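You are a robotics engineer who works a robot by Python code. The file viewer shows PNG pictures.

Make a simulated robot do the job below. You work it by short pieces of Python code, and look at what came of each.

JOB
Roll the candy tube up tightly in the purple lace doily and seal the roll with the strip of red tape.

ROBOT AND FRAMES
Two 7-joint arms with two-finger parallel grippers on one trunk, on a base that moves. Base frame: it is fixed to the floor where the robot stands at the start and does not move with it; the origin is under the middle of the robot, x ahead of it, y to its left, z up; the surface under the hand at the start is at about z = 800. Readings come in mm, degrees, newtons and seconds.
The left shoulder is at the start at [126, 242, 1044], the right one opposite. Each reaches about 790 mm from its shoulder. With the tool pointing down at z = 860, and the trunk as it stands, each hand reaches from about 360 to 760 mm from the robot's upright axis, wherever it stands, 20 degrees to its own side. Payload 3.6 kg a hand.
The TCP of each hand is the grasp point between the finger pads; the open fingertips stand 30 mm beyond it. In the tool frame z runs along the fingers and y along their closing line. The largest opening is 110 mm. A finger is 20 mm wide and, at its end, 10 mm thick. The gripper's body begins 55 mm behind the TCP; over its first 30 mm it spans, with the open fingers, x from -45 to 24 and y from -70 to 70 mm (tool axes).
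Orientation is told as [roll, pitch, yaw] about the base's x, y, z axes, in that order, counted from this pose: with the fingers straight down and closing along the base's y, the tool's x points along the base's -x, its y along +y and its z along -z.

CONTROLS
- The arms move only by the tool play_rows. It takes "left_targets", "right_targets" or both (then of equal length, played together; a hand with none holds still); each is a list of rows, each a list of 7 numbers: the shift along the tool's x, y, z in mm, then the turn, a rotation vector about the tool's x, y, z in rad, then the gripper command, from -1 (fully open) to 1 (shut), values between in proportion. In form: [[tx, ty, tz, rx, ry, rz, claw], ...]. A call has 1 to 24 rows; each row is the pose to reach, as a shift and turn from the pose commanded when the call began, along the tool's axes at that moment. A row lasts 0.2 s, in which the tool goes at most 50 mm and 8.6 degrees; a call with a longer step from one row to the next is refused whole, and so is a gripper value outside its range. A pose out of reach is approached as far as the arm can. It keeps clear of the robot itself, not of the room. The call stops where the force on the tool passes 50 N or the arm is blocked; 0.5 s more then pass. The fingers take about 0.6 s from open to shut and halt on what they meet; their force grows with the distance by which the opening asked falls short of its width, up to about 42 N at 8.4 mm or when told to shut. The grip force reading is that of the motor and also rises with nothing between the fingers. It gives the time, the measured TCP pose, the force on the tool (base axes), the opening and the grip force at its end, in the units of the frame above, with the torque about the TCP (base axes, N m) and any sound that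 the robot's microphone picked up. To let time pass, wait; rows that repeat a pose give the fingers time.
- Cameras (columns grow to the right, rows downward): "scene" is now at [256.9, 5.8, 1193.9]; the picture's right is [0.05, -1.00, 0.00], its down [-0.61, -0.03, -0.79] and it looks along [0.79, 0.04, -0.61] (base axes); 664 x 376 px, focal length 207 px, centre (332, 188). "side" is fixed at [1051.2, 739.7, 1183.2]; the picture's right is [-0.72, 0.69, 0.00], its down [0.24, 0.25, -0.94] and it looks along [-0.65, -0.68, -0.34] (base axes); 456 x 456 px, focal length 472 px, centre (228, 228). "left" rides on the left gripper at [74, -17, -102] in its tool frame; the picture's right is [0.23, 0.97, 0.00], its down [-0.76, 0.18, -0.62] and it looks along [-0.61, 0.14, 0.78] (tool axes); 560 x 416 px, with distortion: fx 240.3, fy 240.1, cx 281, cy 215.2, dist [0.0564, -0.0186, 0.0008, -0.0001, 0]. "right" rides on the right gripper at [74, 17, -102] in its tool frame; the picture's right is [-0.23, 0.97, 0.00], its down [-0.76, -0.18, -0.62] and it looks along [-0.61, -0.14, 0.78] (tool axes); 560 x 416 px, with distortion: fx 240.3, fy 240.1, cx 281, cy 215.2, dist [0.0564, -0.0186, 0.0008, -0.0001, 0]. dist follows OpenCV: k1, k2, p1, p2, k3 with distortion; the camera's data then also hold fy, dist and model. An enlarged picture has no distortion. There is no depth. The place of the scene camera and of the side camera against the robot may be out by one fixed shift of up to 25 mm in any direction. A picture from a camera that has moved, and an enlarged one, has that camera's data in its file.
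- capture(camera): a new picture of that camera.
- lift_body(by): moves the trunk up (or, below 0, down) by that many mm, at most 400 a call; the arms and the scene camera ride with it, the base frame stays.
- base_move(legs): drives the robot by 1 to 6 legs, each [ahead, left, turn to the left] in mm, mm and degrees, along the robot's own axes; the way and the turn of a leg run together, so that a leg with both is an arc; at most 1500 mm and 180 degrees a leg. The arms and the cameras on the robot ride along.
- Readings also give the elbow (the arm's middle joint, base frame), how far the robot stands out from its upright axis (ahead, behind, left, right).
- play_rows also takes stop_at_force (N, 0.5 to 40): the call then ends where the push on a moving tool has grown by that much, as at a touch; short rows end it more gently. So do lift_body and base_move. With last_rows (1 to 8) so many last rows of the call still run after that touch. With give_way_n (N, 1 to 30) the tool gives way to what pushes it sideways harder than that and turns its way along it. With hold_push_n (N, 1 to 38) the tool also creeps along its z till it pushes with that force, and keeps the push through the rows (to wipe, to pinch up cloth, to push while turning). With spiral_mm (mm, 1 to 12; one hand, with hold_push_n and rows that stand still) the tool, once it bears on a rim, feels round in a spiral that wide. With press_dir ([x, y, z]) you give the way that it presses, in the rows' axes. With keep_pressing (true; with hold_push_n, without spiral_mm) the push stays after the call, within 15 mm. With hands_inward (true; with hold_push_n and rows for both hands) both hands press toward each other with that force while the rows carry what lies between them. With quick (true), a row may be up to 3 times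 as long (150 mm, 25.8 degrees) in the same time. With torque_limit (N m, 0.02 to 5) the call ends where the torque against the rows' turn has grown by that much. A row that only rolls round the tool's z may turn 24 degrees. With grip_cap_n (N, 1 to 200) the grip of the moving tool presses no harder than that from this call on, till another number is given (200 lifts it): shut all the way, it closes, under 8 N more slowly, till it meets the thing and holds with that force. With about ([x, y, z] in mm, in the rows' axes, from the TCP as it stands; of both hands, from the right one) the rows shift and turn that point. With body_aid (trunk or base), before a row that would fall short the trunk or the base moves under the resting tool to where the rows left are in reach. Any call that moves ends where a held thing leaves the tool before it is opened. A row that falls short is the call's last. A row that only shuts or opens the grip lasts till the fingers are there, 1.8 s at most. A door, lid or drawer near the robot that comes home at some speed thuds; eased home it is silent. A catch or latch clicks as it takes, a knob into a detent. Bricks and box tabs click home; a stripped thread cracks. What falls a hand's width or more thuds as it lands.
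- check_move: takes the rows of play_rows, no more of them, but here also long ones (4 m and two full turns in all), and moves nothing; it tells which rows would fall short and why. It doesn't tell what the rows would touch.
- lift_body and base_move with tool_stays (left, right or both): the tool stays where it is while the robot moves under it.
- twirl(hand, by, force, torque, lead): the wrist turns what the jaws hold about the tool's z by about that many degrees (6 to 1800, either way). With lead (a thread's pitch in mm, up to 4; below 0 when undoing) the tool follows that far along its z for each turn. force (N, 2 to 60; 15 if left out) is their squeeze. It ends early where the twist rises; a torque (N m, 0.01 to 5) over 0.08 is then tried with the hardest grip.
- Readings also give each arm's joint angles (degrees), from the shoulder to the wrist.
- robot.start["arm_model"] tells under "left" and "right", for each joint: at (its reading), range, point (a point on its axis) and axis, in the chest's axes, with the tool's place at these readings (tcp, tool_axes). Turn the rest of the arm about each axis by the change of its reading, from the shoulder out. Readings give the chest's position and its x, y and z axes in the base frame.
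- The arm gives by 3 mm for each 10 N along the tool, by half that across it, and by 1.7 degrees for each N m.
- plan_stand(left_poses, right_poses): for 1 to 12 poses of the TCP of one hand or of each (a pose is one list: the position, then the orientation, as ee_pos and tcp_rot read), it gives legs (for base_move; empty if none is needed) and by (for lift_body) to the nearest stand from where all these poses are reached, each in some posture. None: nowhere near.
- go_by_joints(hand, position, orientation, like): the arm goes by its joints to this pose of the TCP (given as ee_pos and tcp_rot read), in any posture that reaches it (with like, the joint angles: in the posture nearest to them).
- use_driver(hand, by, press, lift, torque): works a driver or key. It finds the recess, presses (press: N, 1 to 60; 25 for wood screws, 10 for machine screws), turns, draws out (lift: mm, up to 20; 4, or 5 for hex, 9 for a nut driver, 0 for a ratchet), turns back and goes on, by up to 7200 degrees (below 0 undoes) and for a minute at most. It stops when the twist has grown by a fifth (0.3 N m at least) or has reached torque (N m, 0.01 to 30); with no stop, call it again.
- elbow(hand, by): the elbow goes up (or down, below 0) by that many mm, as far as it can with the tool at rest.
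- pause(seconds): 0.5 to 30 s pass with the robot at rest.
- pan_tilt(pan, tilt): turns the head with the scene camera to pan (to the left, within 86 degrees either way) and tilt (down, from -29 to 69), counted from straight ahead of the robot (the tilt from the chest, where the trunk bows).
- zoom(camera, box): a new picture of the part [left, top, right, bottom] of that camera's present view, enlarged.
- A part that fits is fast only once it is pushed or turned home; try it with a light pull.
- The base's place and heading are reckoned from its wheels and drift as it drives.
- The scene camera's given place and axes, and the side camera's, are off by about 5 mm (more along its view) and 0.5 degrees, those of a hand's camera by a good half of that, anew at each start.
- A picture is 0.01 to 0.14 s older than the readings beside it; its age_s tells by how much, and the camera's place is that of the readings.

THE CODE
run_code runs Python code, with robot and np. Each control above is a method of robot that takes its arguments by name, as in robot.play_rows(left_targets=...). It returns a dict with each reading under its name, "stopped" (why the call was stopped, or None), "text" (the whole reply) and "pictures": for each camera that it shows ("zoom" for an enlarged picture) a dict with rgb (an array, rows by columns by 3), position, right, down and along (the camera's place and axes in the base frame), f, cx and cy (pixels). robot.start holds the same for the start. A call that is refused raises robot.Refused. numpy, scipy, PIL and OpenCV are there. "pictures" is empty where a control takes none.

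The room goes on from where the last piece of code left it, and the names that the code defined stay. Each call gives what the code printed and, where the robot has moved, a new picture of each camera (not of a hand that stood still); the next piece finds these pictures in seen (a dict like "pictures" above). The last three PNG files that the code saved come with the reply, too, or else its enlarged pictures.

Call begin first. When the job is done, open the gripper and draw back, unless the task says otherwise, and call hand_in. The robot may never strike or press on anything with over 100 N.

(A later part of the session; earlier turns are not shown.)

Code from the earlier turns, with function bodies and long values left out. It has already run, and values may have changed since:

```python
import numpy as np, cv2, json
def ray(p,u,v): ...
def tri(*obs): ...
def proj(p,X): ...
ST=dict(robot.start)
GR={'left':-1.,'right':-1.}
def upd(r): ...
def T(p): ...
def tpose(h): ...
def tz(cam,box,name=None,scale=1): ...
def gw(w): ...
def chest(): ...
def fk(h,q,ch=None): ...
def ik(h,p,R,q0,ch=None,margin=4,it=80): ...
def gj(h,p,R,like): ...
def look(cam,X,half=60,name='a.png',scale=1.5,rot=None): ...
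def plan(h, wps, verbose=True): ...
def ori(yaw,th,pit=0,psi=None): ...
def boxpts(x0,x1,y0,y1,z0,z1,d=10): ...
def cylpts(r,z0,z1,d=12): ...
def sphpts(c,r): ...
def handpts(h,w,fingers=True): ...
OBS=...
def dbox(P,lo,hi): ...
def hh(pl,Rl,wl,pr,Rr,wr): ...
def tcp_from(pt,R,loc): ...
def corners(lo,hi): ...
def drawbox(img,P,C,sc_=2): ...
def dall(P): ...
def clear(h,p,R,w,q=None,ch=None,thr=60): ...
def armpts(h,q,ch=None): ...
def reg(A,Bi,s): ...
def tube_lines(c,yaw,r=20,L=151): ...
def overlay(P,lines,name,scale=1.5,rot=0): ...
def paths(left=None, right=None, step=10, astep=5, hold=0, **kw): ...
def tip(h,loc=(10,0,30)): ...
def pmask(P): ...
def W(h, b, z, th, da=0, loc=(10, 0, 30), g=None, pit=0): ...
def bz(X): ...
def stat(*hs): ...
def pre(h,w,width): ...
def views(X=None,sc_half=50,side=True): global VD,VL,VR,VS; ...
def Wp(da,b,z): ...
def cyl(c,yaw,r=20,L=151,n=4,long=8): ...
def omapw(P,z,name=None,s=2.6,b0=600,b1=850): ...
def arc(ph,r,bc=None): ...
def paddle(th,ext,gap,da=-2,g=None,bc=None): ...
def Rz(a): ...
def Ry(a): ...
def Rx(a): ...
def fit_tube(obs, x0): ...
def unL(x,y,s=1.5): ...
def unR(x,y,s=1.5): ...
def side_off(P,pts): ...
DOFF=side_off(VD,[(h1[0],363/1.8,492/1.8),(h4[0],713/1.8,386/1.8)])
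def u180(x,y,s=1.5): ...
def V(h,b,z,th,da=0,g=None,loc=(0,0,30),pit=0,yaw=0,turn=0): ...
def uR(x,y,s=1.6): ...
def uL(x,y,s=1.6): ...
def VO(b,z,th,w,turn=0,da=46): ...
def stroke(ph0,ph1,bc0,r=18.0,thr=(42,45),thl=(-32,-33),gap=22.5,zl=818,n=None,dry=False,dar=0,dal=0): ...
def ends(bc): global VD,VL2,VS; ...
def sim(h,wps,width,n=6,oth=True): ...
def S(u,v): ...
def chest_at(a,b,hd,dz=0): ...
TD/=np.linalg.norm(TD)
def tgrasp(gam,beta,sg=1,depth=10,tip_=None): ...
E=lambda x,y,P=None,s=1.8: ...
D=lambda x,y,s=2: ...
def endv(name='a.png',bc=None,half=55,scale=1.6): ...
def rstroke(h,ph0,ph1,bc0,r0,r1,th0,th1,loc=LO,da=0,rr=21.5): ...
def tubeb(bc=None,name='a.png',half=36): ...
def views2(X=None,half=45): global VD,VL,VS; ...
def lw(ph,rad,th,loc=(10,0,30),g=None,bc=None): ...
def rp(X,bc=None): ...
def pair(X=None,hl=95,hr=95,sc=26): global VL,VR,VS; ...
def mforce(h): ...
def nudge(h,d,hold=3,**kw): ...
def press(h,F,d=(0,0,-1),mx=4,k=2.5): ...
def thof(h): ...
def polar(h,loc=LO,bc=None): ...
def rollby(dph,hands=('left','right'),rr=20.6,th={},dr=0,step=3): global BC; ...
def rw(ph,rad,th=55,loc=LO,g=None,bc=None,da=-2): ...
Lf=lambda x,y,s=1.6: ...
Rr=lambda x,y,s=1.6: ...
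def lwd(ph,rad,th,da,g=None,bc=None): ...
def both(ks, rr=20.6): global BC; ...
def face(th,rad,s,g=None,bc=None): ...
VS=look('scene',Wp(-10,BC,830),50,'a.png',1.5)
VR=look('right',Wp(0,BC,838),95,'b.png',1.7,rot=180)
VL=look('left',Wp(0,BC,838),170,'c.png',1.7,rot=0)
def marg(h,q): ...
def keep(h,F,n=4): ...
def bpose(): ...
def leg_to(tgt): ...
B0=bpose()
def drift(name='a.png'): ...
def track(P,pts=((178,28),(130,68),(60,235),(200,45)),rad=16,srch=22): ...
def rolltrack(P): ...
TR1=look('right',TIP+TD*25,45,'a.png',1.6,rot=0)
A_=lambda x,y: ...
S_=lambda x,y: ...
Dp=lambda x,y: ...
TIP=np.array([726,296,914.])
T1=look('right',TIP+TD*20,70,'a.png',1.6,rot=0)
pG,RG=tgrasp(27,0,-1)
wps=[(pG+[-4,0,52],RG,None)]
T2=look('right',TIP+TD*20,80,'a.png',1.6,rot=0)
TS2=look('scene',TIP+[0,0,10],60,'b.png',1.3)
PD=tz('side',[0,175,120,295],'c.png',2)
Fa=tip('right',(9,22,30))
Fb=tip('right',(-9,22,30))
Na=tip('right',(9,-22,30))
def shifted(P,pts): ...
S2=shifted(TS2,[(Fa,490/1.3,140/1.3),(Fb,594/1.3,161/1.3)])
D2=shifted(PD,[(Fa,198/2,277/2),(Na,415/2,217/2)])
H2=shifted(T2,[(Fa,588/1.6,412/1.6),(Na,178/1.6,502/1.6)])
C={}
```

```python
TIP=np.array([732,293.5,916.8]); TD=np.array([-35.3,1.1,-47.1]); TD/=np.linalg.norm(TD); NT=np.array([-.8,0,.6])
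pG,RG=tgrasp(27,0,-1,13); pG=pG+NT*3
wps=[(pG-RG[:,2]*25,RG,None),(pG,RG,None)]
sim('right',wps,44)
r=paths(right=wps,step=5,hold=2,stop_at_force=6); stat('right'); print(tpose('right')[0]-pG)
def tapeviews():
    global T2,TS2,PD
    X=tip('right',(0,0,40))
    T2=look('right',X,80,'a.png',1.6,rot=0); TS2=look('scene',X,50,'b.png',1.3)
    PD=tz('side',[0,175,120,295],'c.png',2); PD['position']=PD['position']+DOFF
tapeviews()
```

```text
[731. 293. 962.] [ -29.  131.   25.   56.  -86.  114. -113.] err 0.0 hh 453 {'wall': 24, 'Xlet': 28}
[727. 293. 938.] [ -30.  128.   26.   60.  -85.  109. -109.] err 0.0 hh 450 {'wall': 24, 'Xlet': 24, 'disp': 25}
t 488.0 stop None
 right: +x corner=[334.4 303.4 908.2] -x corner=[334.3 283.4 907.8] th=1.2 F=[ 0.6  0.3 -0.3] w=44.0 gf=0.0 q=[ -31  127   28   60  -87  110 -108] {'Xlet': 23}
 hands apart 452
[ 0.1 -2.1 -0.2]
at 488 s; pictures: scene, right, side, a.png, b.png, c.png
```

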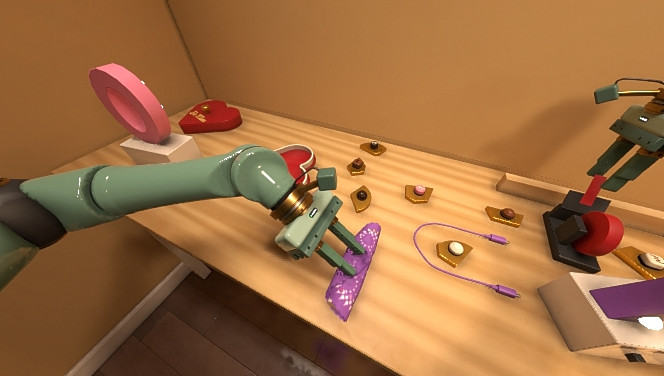

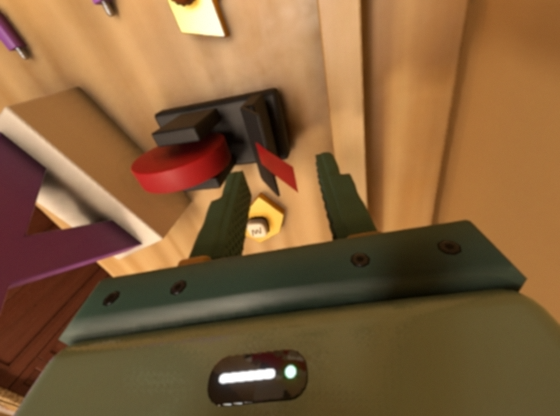

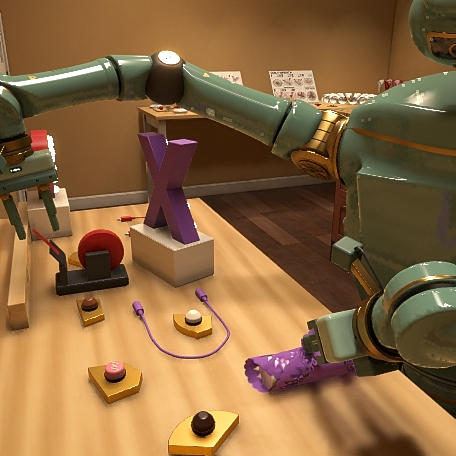

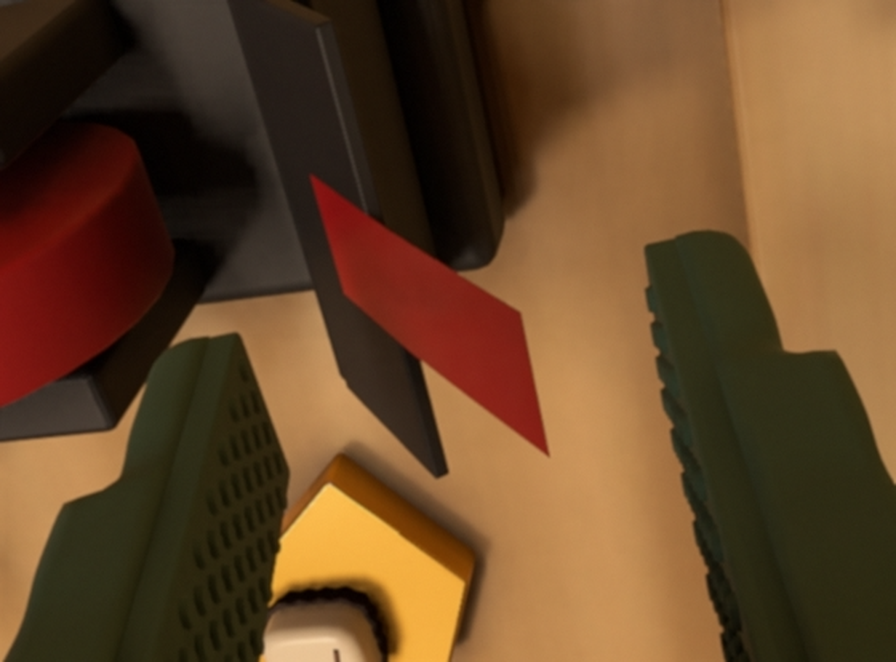

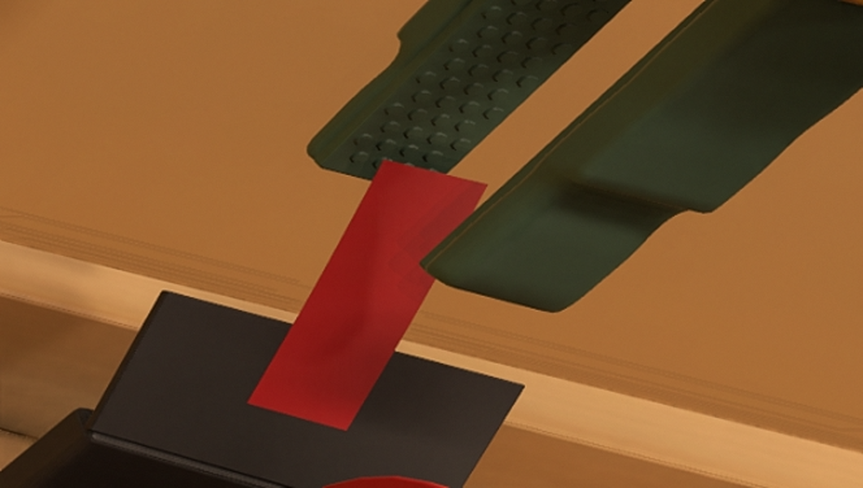

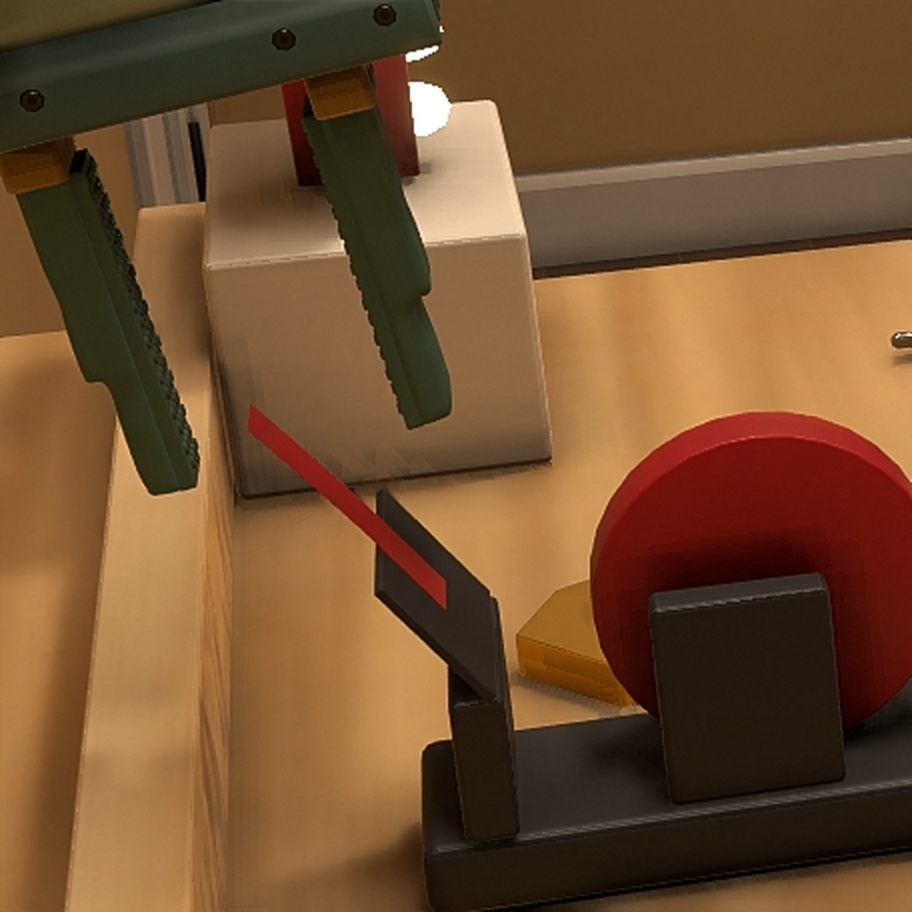

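```python
r=nudge('right',(0,1.8,-0.3),hold=2); print(tpose('right')[0]-pG)
p,R=tpose('right')
gs=[gw(w) for w in(34,26,20,15,11,7,4)]+[1,1,1,1]
r=upd(robot.play_rows(right_targets=[[0,0,0,0,0,0,float(g)] for g in gs],grip_cap_n=15)); GR['right']=1
stat(); print(mforce('right'))
tapeviews()
```

```text
[0.1 0.6 1. ]
t 492.6 stop None
 left: +x corner=[ -0.3 654.8 856. ] -x corner=[ -0.3 667.1 840.3] th=-52.0 F=[-0.7  0.9  6.1] w=30.5 gf=0.1 q=[ 95  31 -86 112 -81  61 -66] {}
 right: +x corner=[334.4 305.9 908.9] -x corner=[334.4 285.9 908.6] th=1.0 F=[0.1 0.6 0.2] w=1.7 gf=15.7 q=[ -31  128   28   60  -87  110 -108] {'Xlet': 23}
 hands apart 451
[-0.  -0.  -0.1]
at 493 s; pictures: scene, right, side, a.png, b.png, c.png
```

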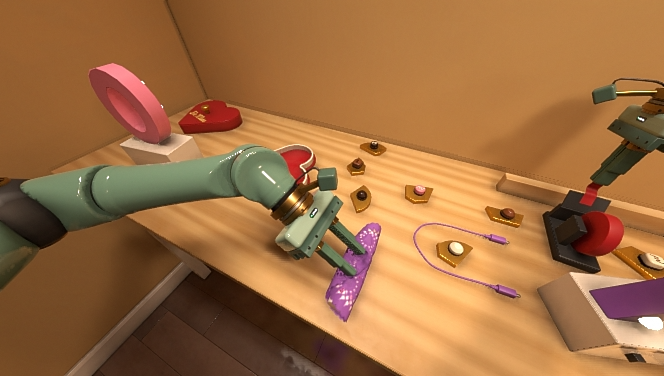

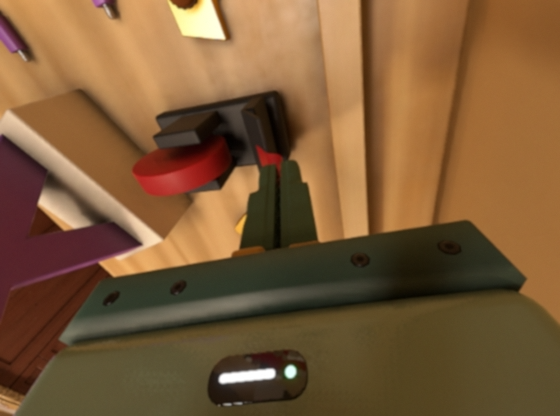

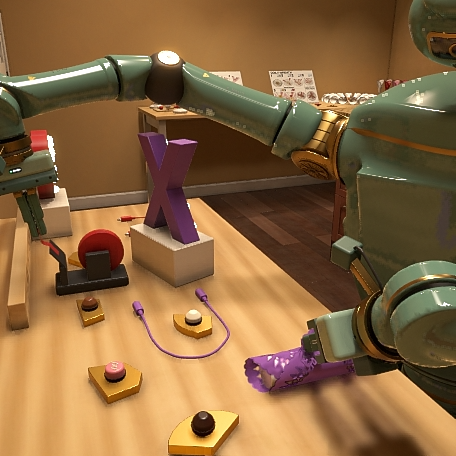

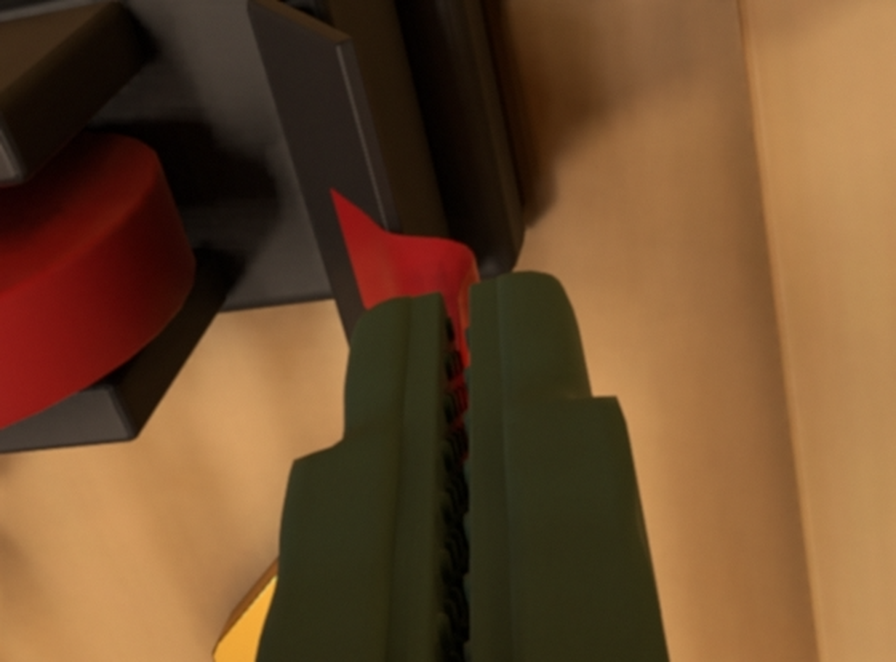

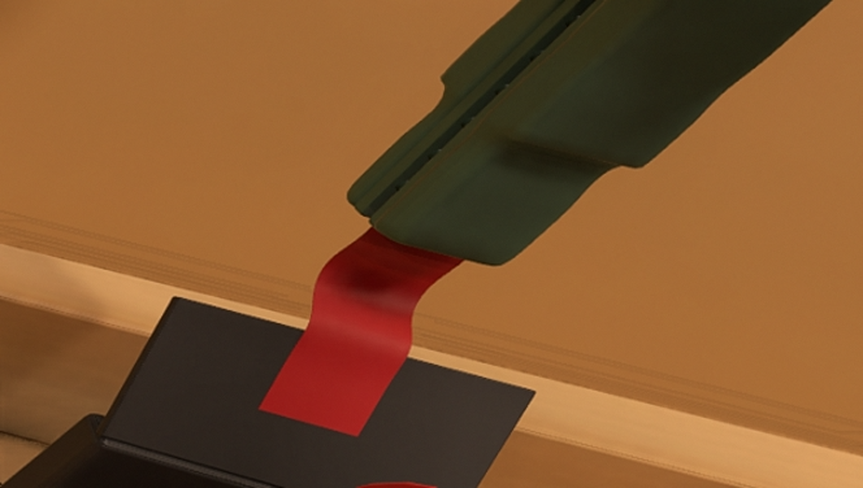

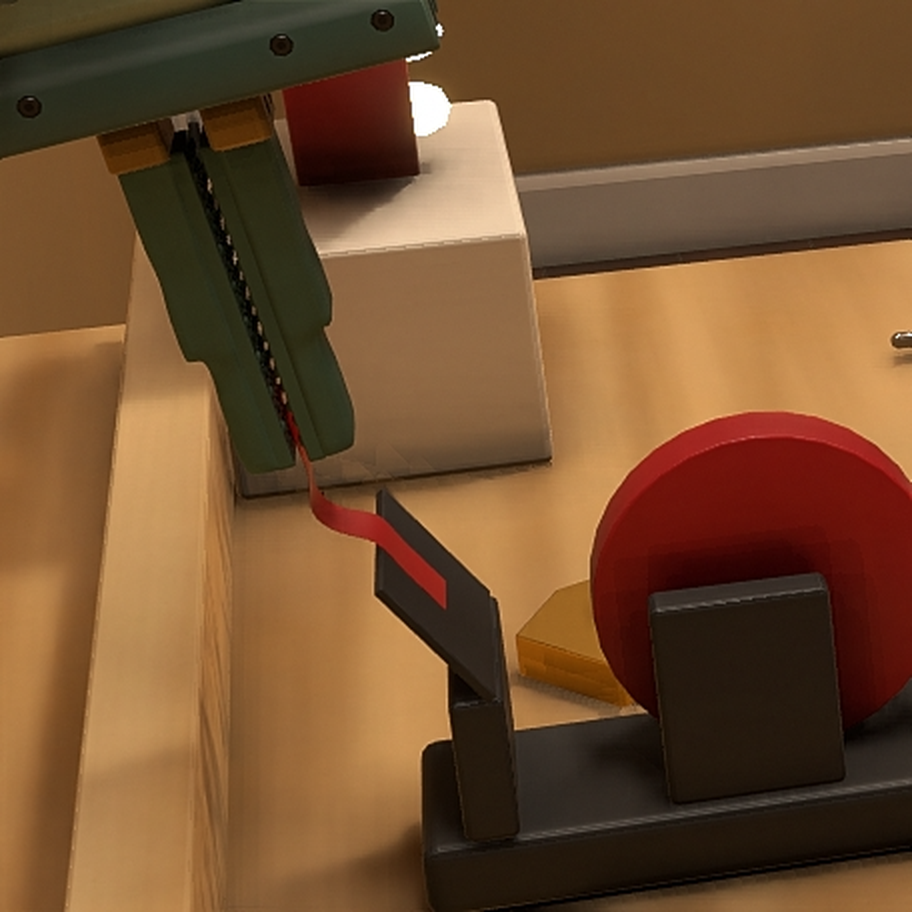

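```python
def tp(a,z,gam,b=294.2):
    R=tgrasp(gam,0,-1)[1]; return (np.array([a,b,z])-30*R[:,2],R,None)
for w in [tp(716,913,32),tp(706,915.5,38),tp(697,915.5,43)]:
    r=paths(right=[w],step=3,astep=3,hold=2,stop_at_force=8); print(r['stopped'],tip('right',(0,0,30)),mforce('right'),ST['right_grip_width'])
    if r['stopped']: break
tapeviews()
```

```text
None [715.2 294.  913. ] [-0.4 -0.9  0. ] 1.7
None [707.6 295.4 914.7] [ 0.1 -0.3 -0.4] 1.7
None [695.7 294.5 915.5] [ 0.  -0.2  0. ] 1.7
at 498 s; pictures: scene, right, side, a.png, b.png, c.png
```

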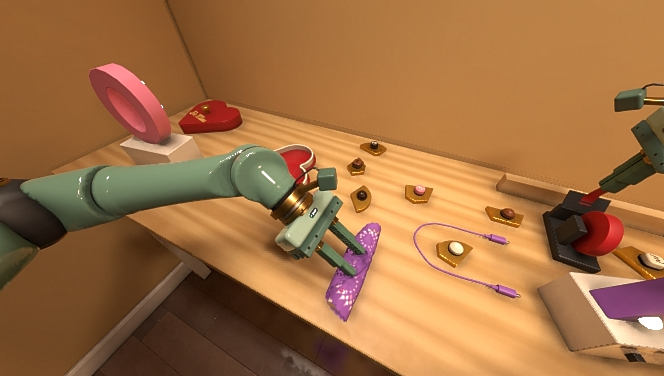

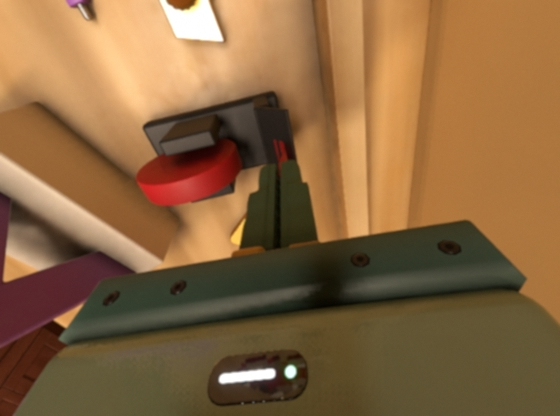

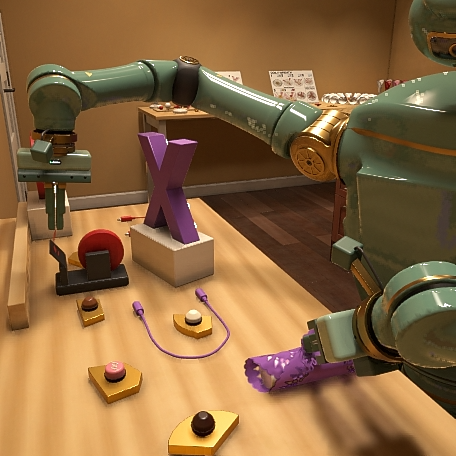

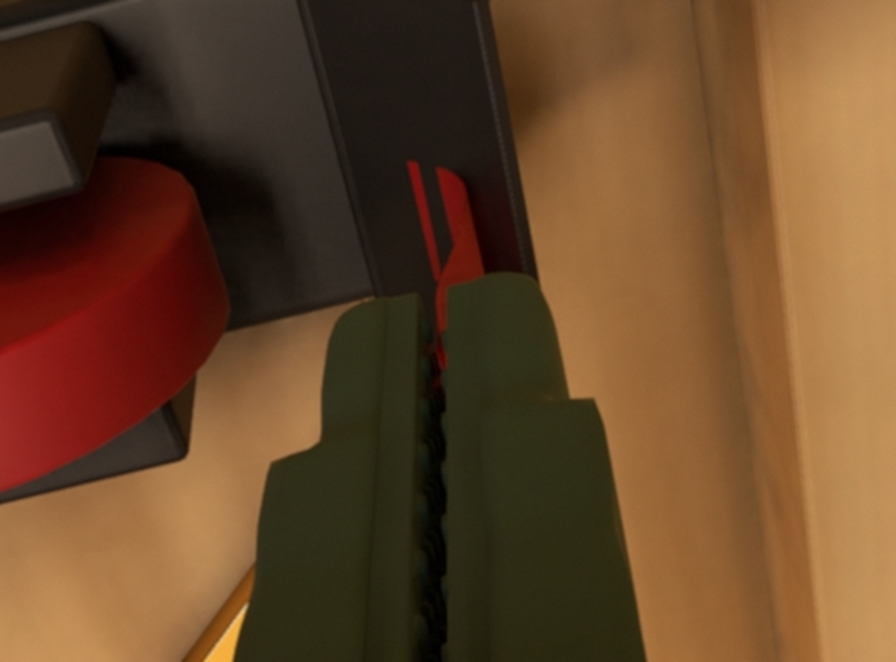

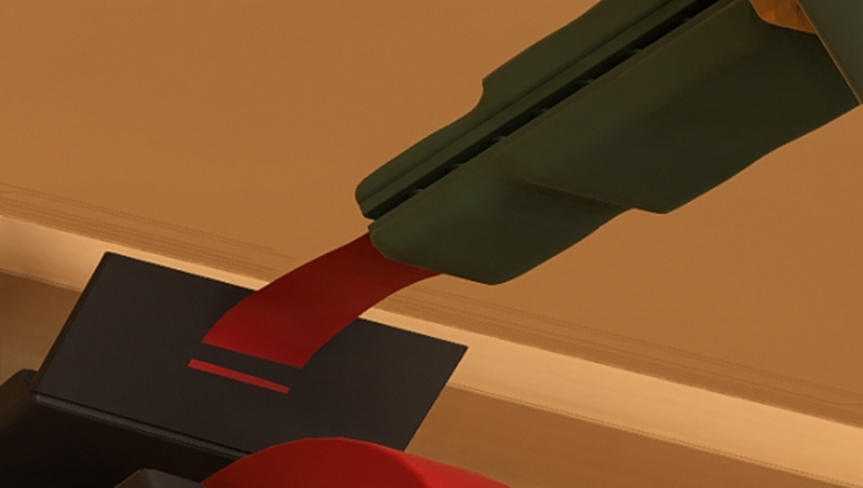

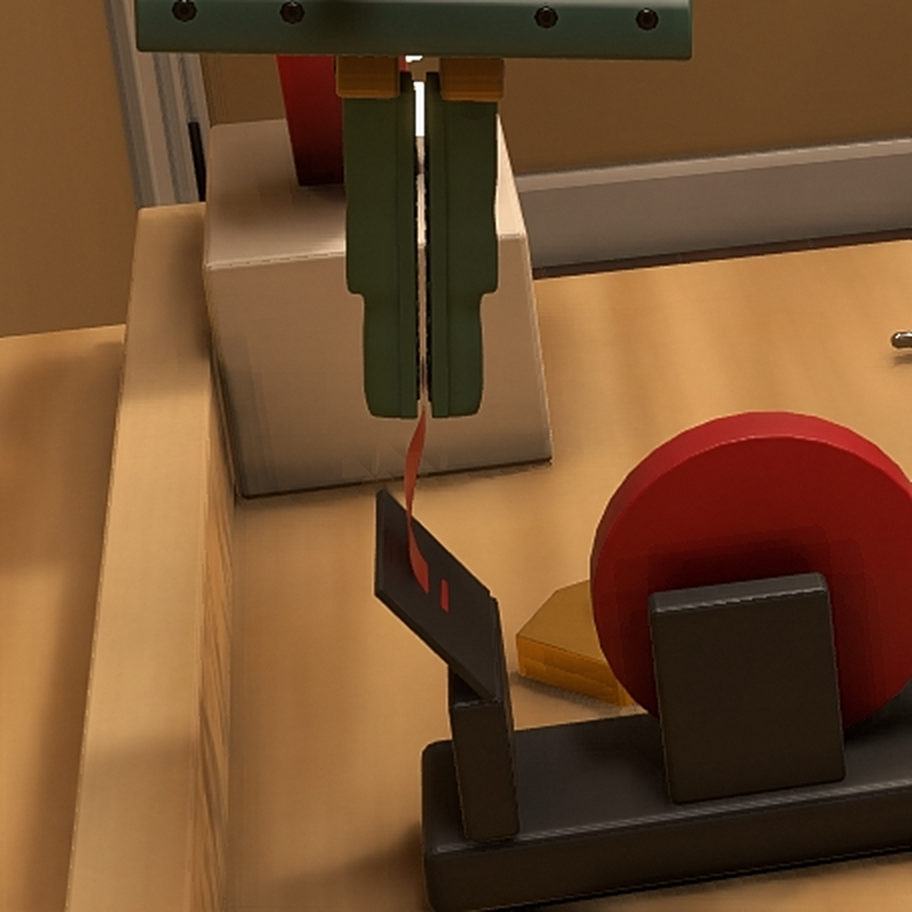

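```python
for w in [tp(690,921,43),tp(687,932,43),tp(687,965,40)]:
    r=paths(right=[w],step=3,astep=3,hold=2,stop_at_force=8); print(r['stopped'],tip('right',(0,0,30)),mforce('right'),ST['right_grip_width'])
    if r['stopped']: break
stat()
tapeviews()
```

```text
None [689.2 293.8 921.2] [ 0.4  0.4 -1.4] 1.7
None [687.3 294.2 933. ] [-0.3  0.  -0. ] 1.7
None [688.1 293.6 963.8] [-0.3 -0.   0. ] 1.7
t 503.3 stop None
 left: +x corner=[ -0.3 654.9 856. ] -x corner=[ -0.3 667.3 840.3] th=-52.0 F=[0.8 0.6 6.1] w=30.5 gf=0.2 q=[ 95  31 -85 112 -81  61 -66] {}
 right: +x corner=[300.3 305.2 963.9] -x corner=[300.5 285.2 963.6] th=0.9 F=[-0.4  0.1  0.7] w=1.7 gf=15.4 q=[  -4  116   23   85 -100  106  -91] {}
 hands apart 418
at 503 s; pictures: scene, right, side, a.png, b.png, c.png
```

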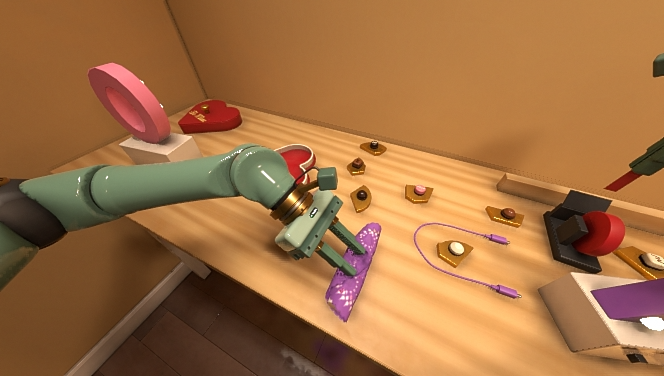

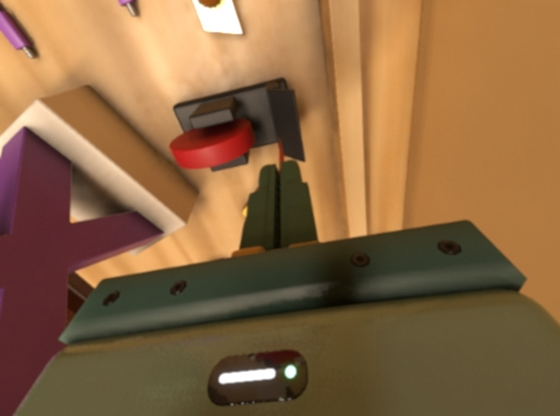

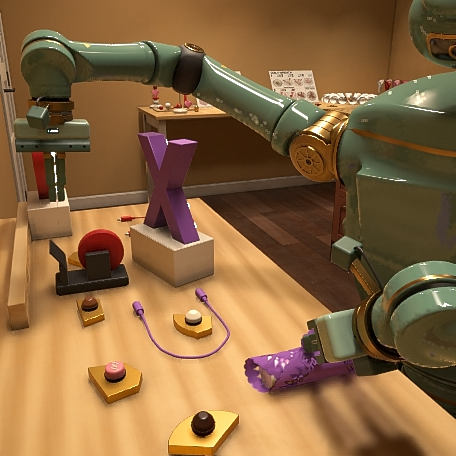

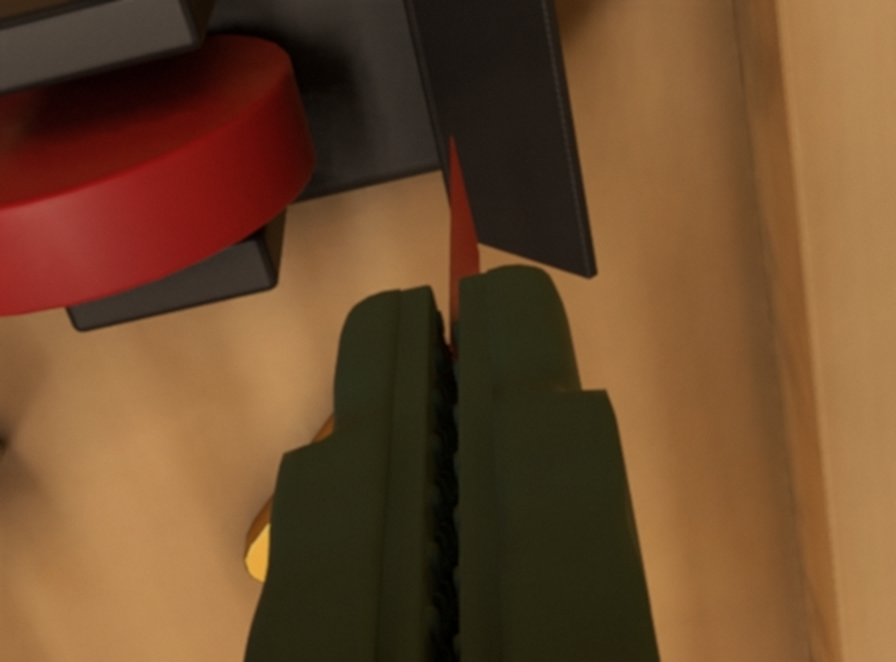

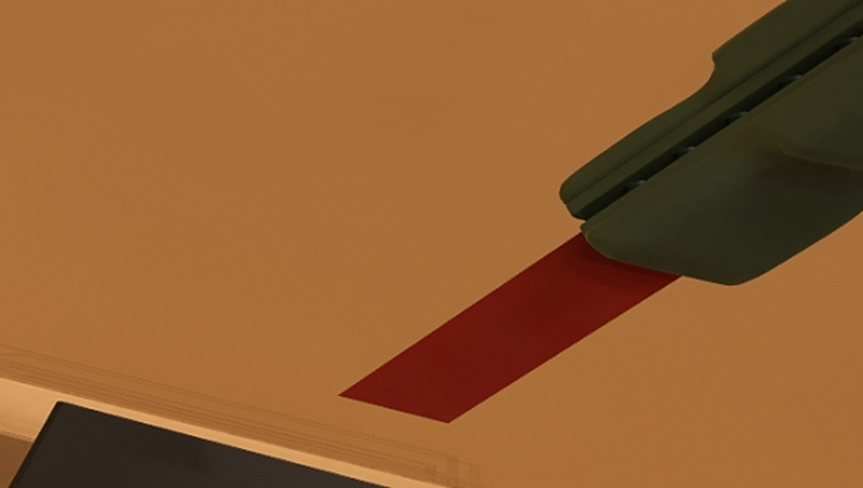

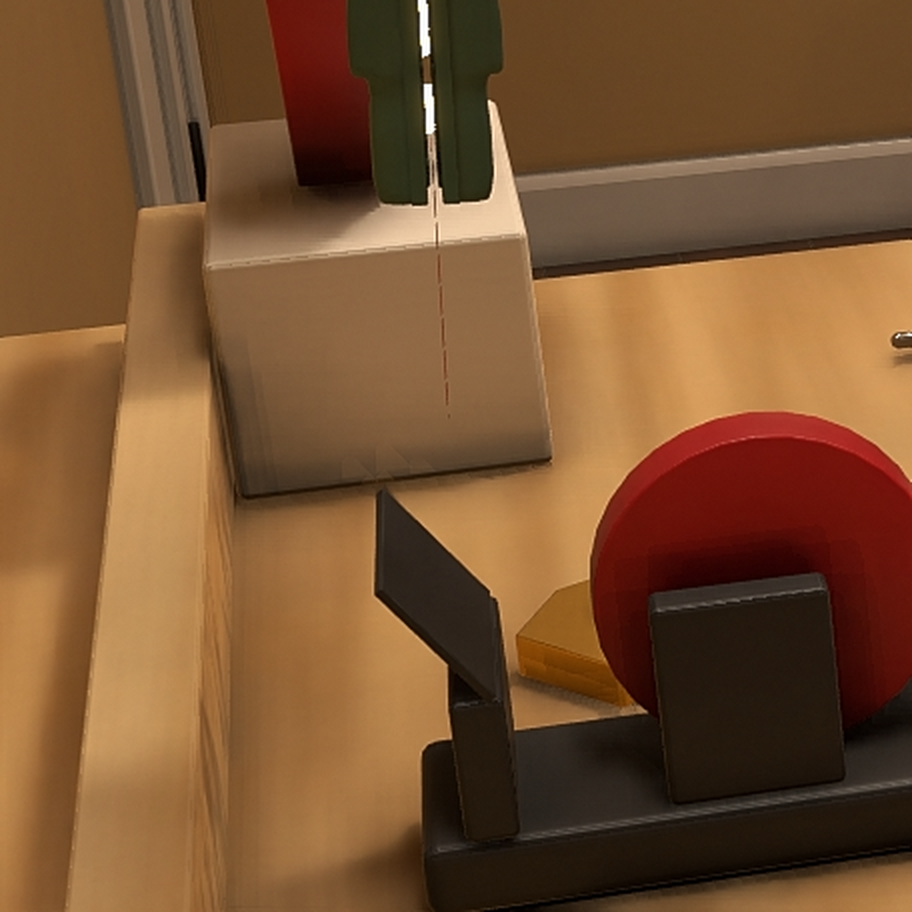

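```python
RC=tgrasp(35,0,-1)[1]
wps=[(np.array([685,370,1060.]),RC,None),(np.array([620,460,1110.]),RC,None),(np.array([540,495,1125.]),RC,None)]
sim('right',wps,2)
r=paths(right=wps,step=18,hold=1); stat()
B1=bpose(); qc=np.array(ST['right_joint angles']); CH0=chest(); BP0=np.array([B1[0],B1[1],0]); H0=B1[2]
ok=True
for t in np.linspace(0,1,5):
    bp=B1*(1-t)+B0*t; ch=chest_at(*bp); p,R,pts,_=fk('right',qc,ch); c=clear('right',p,R,30,qc,ch,thr=150); print(p.round(),c); ok&=c.get('Xlet',999)>50
if ok:
  for f in(0.33,0.66,1):
    tg=B1+(B0-B1)*f; r=upd(robot.base_move(legs=[leg_to(tg)],tool_stays='left'))
    P=drift(); tr=track(P); print(r['stopped'],bpose(),T(ST['left_force']),'pressing' in r['text'],tr,rolltrack(P))
    if r['stopped'] or np.abs(tr[0][0]).max()>8: break
stat()
```

```text
[ 685.  370. 1060.] [-12. 132.  30.  74. -90. 115. -95.] err 0.0 hh 386 {}
[ 620.  460. 1110.] [ -8. 140.  38.  83. -85. 118. -81.] err 0.0 hh 303 {}
[ 540.  495. 1125.] [ -3. 139.  44.  97. -80. 117. -66.] err 0.0 hh 241 {}
t 507.3 stop None
 left: +x corner=[ -0.4 655.1 855.9] -x corner=[ -0.3 667.4 840.2] th=-52.0 F=[0.4 1.3 8.9] w=30.5 gf=0.1 q=[ 95  31 -85 112 -81  61 -66] {}
 right: +x corner=[ 152.   507.  1094.8] -x corner=[ 151.9  487.  1094.3] th=1.4 F=[-0.6 -0.2  0.1] w=1.7 gf=15.9 q=[ -2 140  44  96 -80 117 -66] {}
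 hands apart 241
[ 540.  496. 1126.] {'Xlet': 98}
[ 489.  487. 1126.] {'Xlet': 110}
[ 431.  479. 1126.] {'Xlet': 107}
[ 366.  474. 1126.] {'Xlet': 123}
[ 296.  471. 1126.] {}
None [-57.5 594.9  17.7] [-0.3  1.4  8.5] True [([-0.8, -0.1], 0.96), ([-0.9, -0.7], 0.97), ([-0.3, -1.1], 0.98), ([-0.7, -0.0], 0.98)] [([-0.3, -0.3], 0.98), ([-0.4, 0.3], 0.96)]
None [-111.7  668.2    9.2] [-1.1  1.2  6. ] True [([-1.1, -0.2], 0.98), ([-1.6, -0.5], 0.99), ([-0.3, -1.1], 0.97), ([-1.0, -0.1], 0.99)] [([-0.3, -0.4], 0.99), ([-0.6, 0.4], 0.97)]
None [-176.5  735.7    0.9] [-1.3  0.3  6.8] True [([-0.3, -1.0], 0.99), ([0.6, -1.2], 0.99), ([0.2, -1.0], 0.96), ([-0.3, -1.0], 0.99)] [([-0.1, -0.5], 1.0), ([0.2, 0.8], 1.0)]
t 514.8 stop None
 left: +x corner=[ -3.6 658.2 854.9] -x corner=[ -3.5 670.4 839.1] th=-52.4 F=[-1.3  0.3  6.8] w=30.5 gf=0.0 q=[ 96  25 -83  91 -86  54 -52] {}
 right: +x corner=[ -87.6  482.3 1095.2] -x corner=[ -96.3  464.3 1094.7] th=2.1 F=[0.6 0.  0.5] w=1.7 gf=15.0 q=[ -2 139  44  96 -80 117 -66] {}
 hands apart 258
at 515 s; pictures: scene, right, left, side, a.png
```

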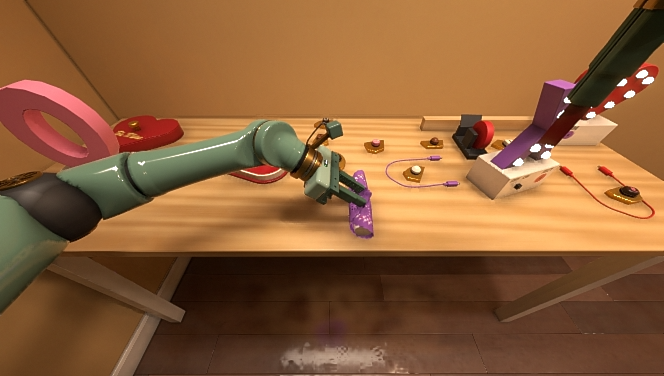

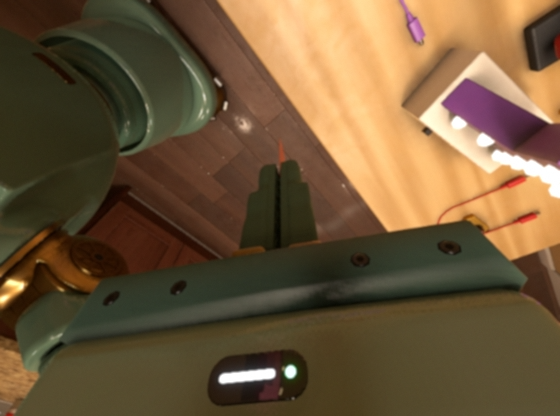

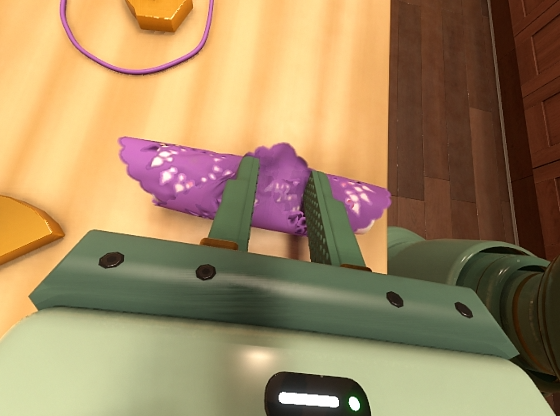

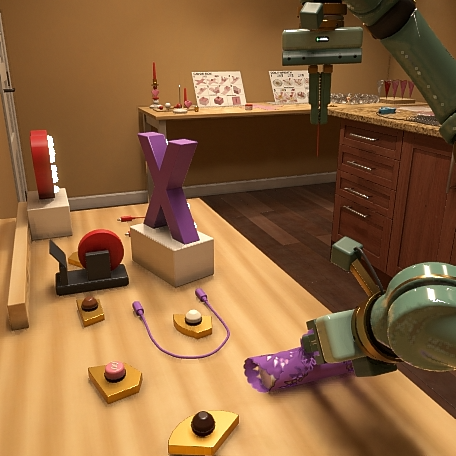

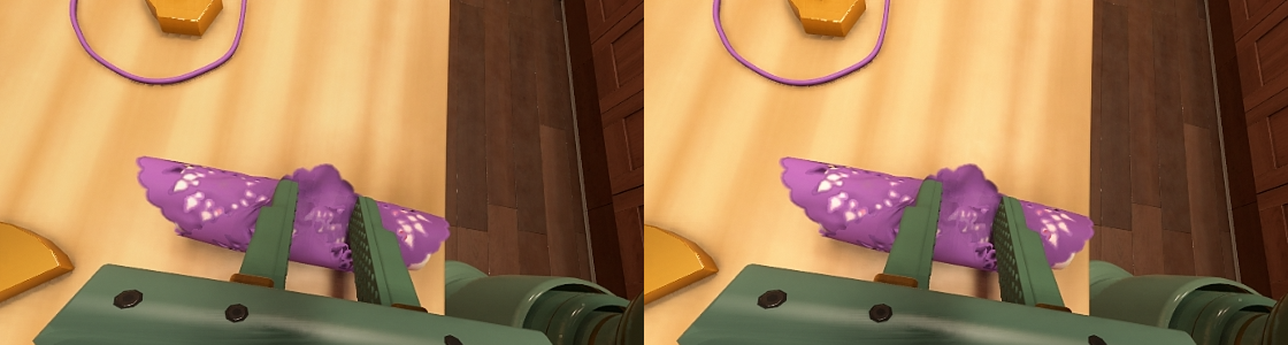

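```python
pinL=tpose('left'); qc=np.array(ST['right_joint angles']); BC=671.0; DA=-3.5
pI,RI=np.array([300,540,1070.]),ori(-90,25); qI,e=ik('right',pI,RI,[120,55,-67,109,-99,118,-66]); print(qI.round(),e)
cl=[]
for t in np.linspace(0,1,9):
    q=qc+(qI-qc)*t; p,R,pts,_=fk('right',q); cl.append(clear('right',p,R,30,q,thr=999)['Xlet'])
print(cl)
if min(cl)>60:
    r=gj('right',pI,RI,qI)
def TP(b,z,th,da=None,s=0,g=None,pit=0):
    # the point s mm beyond the right fingertips, on the tape's line
    return V('right',b,z,th,DA if da is None else da,g,loc=(0,0,30+s),pit=pit,yaw=180)
wps=[(np.array([340,550,1010.]),ori(-135,40),None),TP(625,920,55,s=50),TP(630,885,68,s=50)]
sim('right',wps+[TP(668,846,70,s=50)],2)
```

```text
[121.  55. -67. 107. -99. 119. -66.] 0.0005046855829385589
[163, 147, 162, 169, 155, 120, 86, 100, 169]
Traceback (most recent call last):
  File "code151", line 8, in <module>
    r=gj('right',pI,RI,qI)
  File "code21", line 9, in gj
    r=upd(robot.go_by_joints(hand=h,position=[float(x) for x in B(p)],orientation=[float(x) for x in rpy_of(TR@R)],like=[float(x) for x in like])); brief(r); return r
          ~~~~~~~~~~~~~~~~~~^^^^^^^^^^^^^^^^^^^^^^^^^^^^^^^^^^^^^^^^^^^^^^^^^^^^^^^^^^^^^^^^^^^^^^^^^^^^^^^^^^^^^^^^^^^^^^^^^^^^^^^^^^^^^^^^^^^^^
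Refused: it found no way there; nothing moved
at 515 s; pictures: scene, side
```

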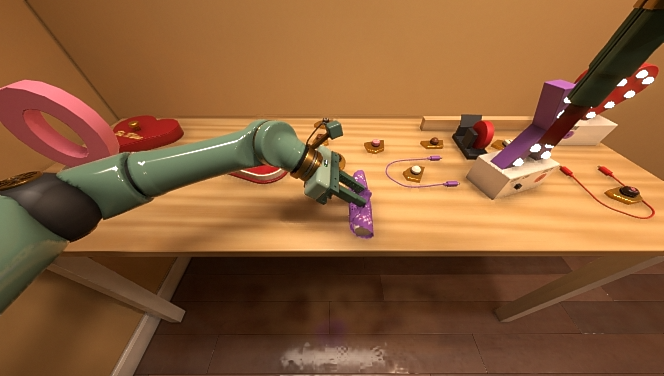

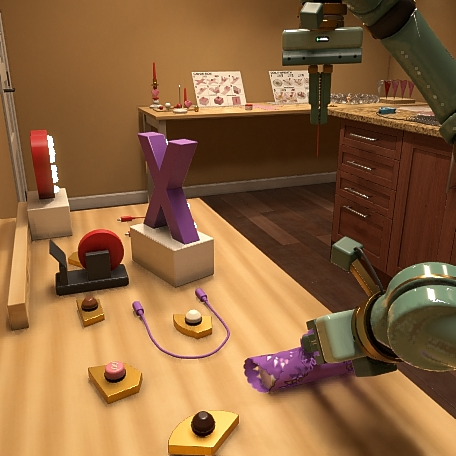

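```python
for t in(0.35,0.7,1):
    q=qc+(qI-qc)*t; p,R,_,_=fk('right',q); print(q.round(),p.round())
    r=gj('right',p,R,q)
    if r['stopped']: break
def TP(b,z,th,da=None,s=0,g=None,pit=0):
    # the point s mm beyond the right fingertips, on the tape's line
    return V('right',b,z,th,DA if da is None else da,g,loc=(0,0,30+s),pit=pit,yaw=180)
wps=[(np.array([340,550,1010.]),ori(-135,40),None),TP(625,920,55,s=50),TP(630,885,68,s=50)]
sim('right',wps+[TP(668,846,70,s=50)],2)
```

```text
[ 41. 110.   5. 100. -87. 118. -66.] [ 241.  305. 1104.]
t=516.6 stop=None
 left: p=[386.2 688.4 866.9] r=[-0.3 52.5 89.1] F=[-1.9  0.9  6.7] w=30.5 gf=0.1 q=[ 95  25 -83  91 -86  54 -52]
 right: p=[ 240.8  305.5 1103.5] r=[  -7.3   23.9 -137.3] F=[ 0.8 -0.6  0.6] w=1.7 gf=15.9 q=[ 41 110   4 100 -86 118 -66]
[ 84.  80. -34. 104. -93. 119. -66.] [ 285.  384. 1045.]
t=518.4 stop=None
 left: p=[386.8 688.1 866.8] r=[-0.4 52.4 89.1] F=[-0.1  0.4  7.9] w=30.5 gf=0.0 q=[ 96  25 -84  91 -86  53 -52]
 right: p=[ 285.6  383.7 1044.9] r=[ -15.    37.6 -123.7] F=[0.3 0.4 0.3] w=1.7 gf=16.2 q=[ 82  80 -32 104 -94 120 -66]
[121.  55. -67. 107. -99. 119. -66.] [ 299.  539. 1072.]
t=520.1 stop=None
 left: p=[386.7 688.9 867.4] r=[ 0.  52.3 89.5] F=[0.4 0.2 6. ] w=30.5 gf=0.1 q=[ 96  25 -84  91 -86  54 -51]
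 right: p=[ 299.1  540.5 1071.8] r=[ -0.1  24.9 -90.6] F=[ 0.2 -0.4 -0.8] w=1.7 gf=15.8 q=[122  55 -67 107 -99 120 -66]
[ 340.  550. 1010.] [103.  57. -61. 106. -91.  99. -21.] err 0.0 hh 137 {}
[386. 559. 966.] [ 90.  55. -58.  98. -81.  85.  15.] err 0.0 hh 116 {'Xlet': 23}
[386. 556. 915.] [ 75.  56. -53.  96. -69.  76.   2.] err 0.0 hh 88 {'Xlet': 4}
[386. 593. 873.] [ 70.  52. -54.  96. -69.  69.   2.] err 0.001 hh 38 {'Xlet': 8, 'cable': 25, 'tab': 32, 'choc2': 37}
at 520 s; pictures: scene, right, side
```

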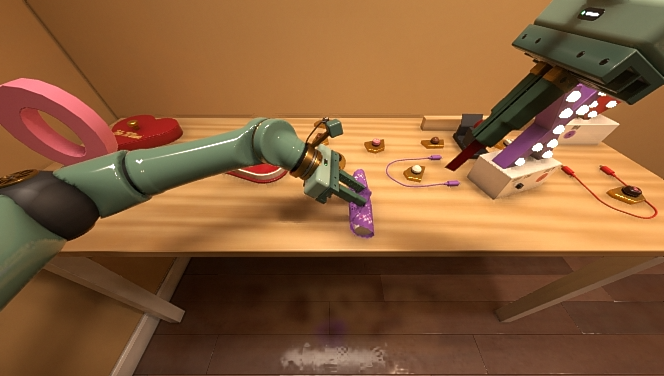

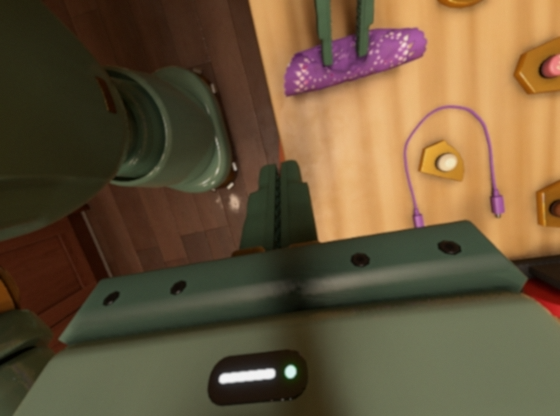

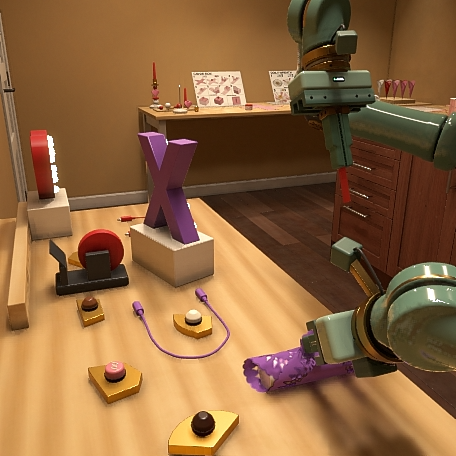

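```python
wps=[(np.array([350,580,1010.]),ori(-135,38),None),TP(655,915,48,s=50),TP(660,878,54,s=50)]
sim('right',wps+[TP(676,845,55,s=50),TP(680,832,55,s=50)],2)
r=paths(right=wps,step=12,astep=6,hold=2); stat()
def lv(half=30):
    global VS,VL,VR
    X=Wp(DA,BC-12,848)
    VS=look('scene',X,half,'a.png',1.5); VL=look('left',X,100,'b.png',1.7,rot=0); VR=look('right',X,110,'c.png',1.7,rot=0)
lv()
```

```text
[ 350.  580. 1010.] [104.  51. -62. 105. -95. 100. -18.] err 0.0 hh 107 {}
[386. 596. 969.] [ 93.  49. -59.  99. -91.  89.  23.] err 0.0 hh 88 {}
[386. 595. 925.] [ 84.  51. -56. 100. -87.  81.  19.] err 0.001 hh 62 {}
[386. 610. 891.] [ 80.  49. -57. 100. -88.  76.  19.] err 0.0 hh 30 {}
[386. 614. 878.] [ 78.  48. -58. 100. -88.  75.  18.] err 0.0 hh 19 {}
t 524.6 stop None
 left: +x corner=[ -2.8 659.9 855.7] -x corner=[ -2.7 672.2 839.9] th=-52.2 F=[0.4 0.9 8.1] w=30.5 gf=0.1 q=[ 96  25 -84  91 -86  54 -51] {}
 right: +x corner=[  5.3 619.9 906.9] -x corner=[-14.7 619.8 906.8] th=54.2 F=[ 0.4 -0.2  0. ] w=1.7 gf=16.2 q=[ 83  51 -56 100 -87  81  18] {}
 hands apart 63
at 525 s; pictures: scene, right, side, a.png, b.png, c.png
```

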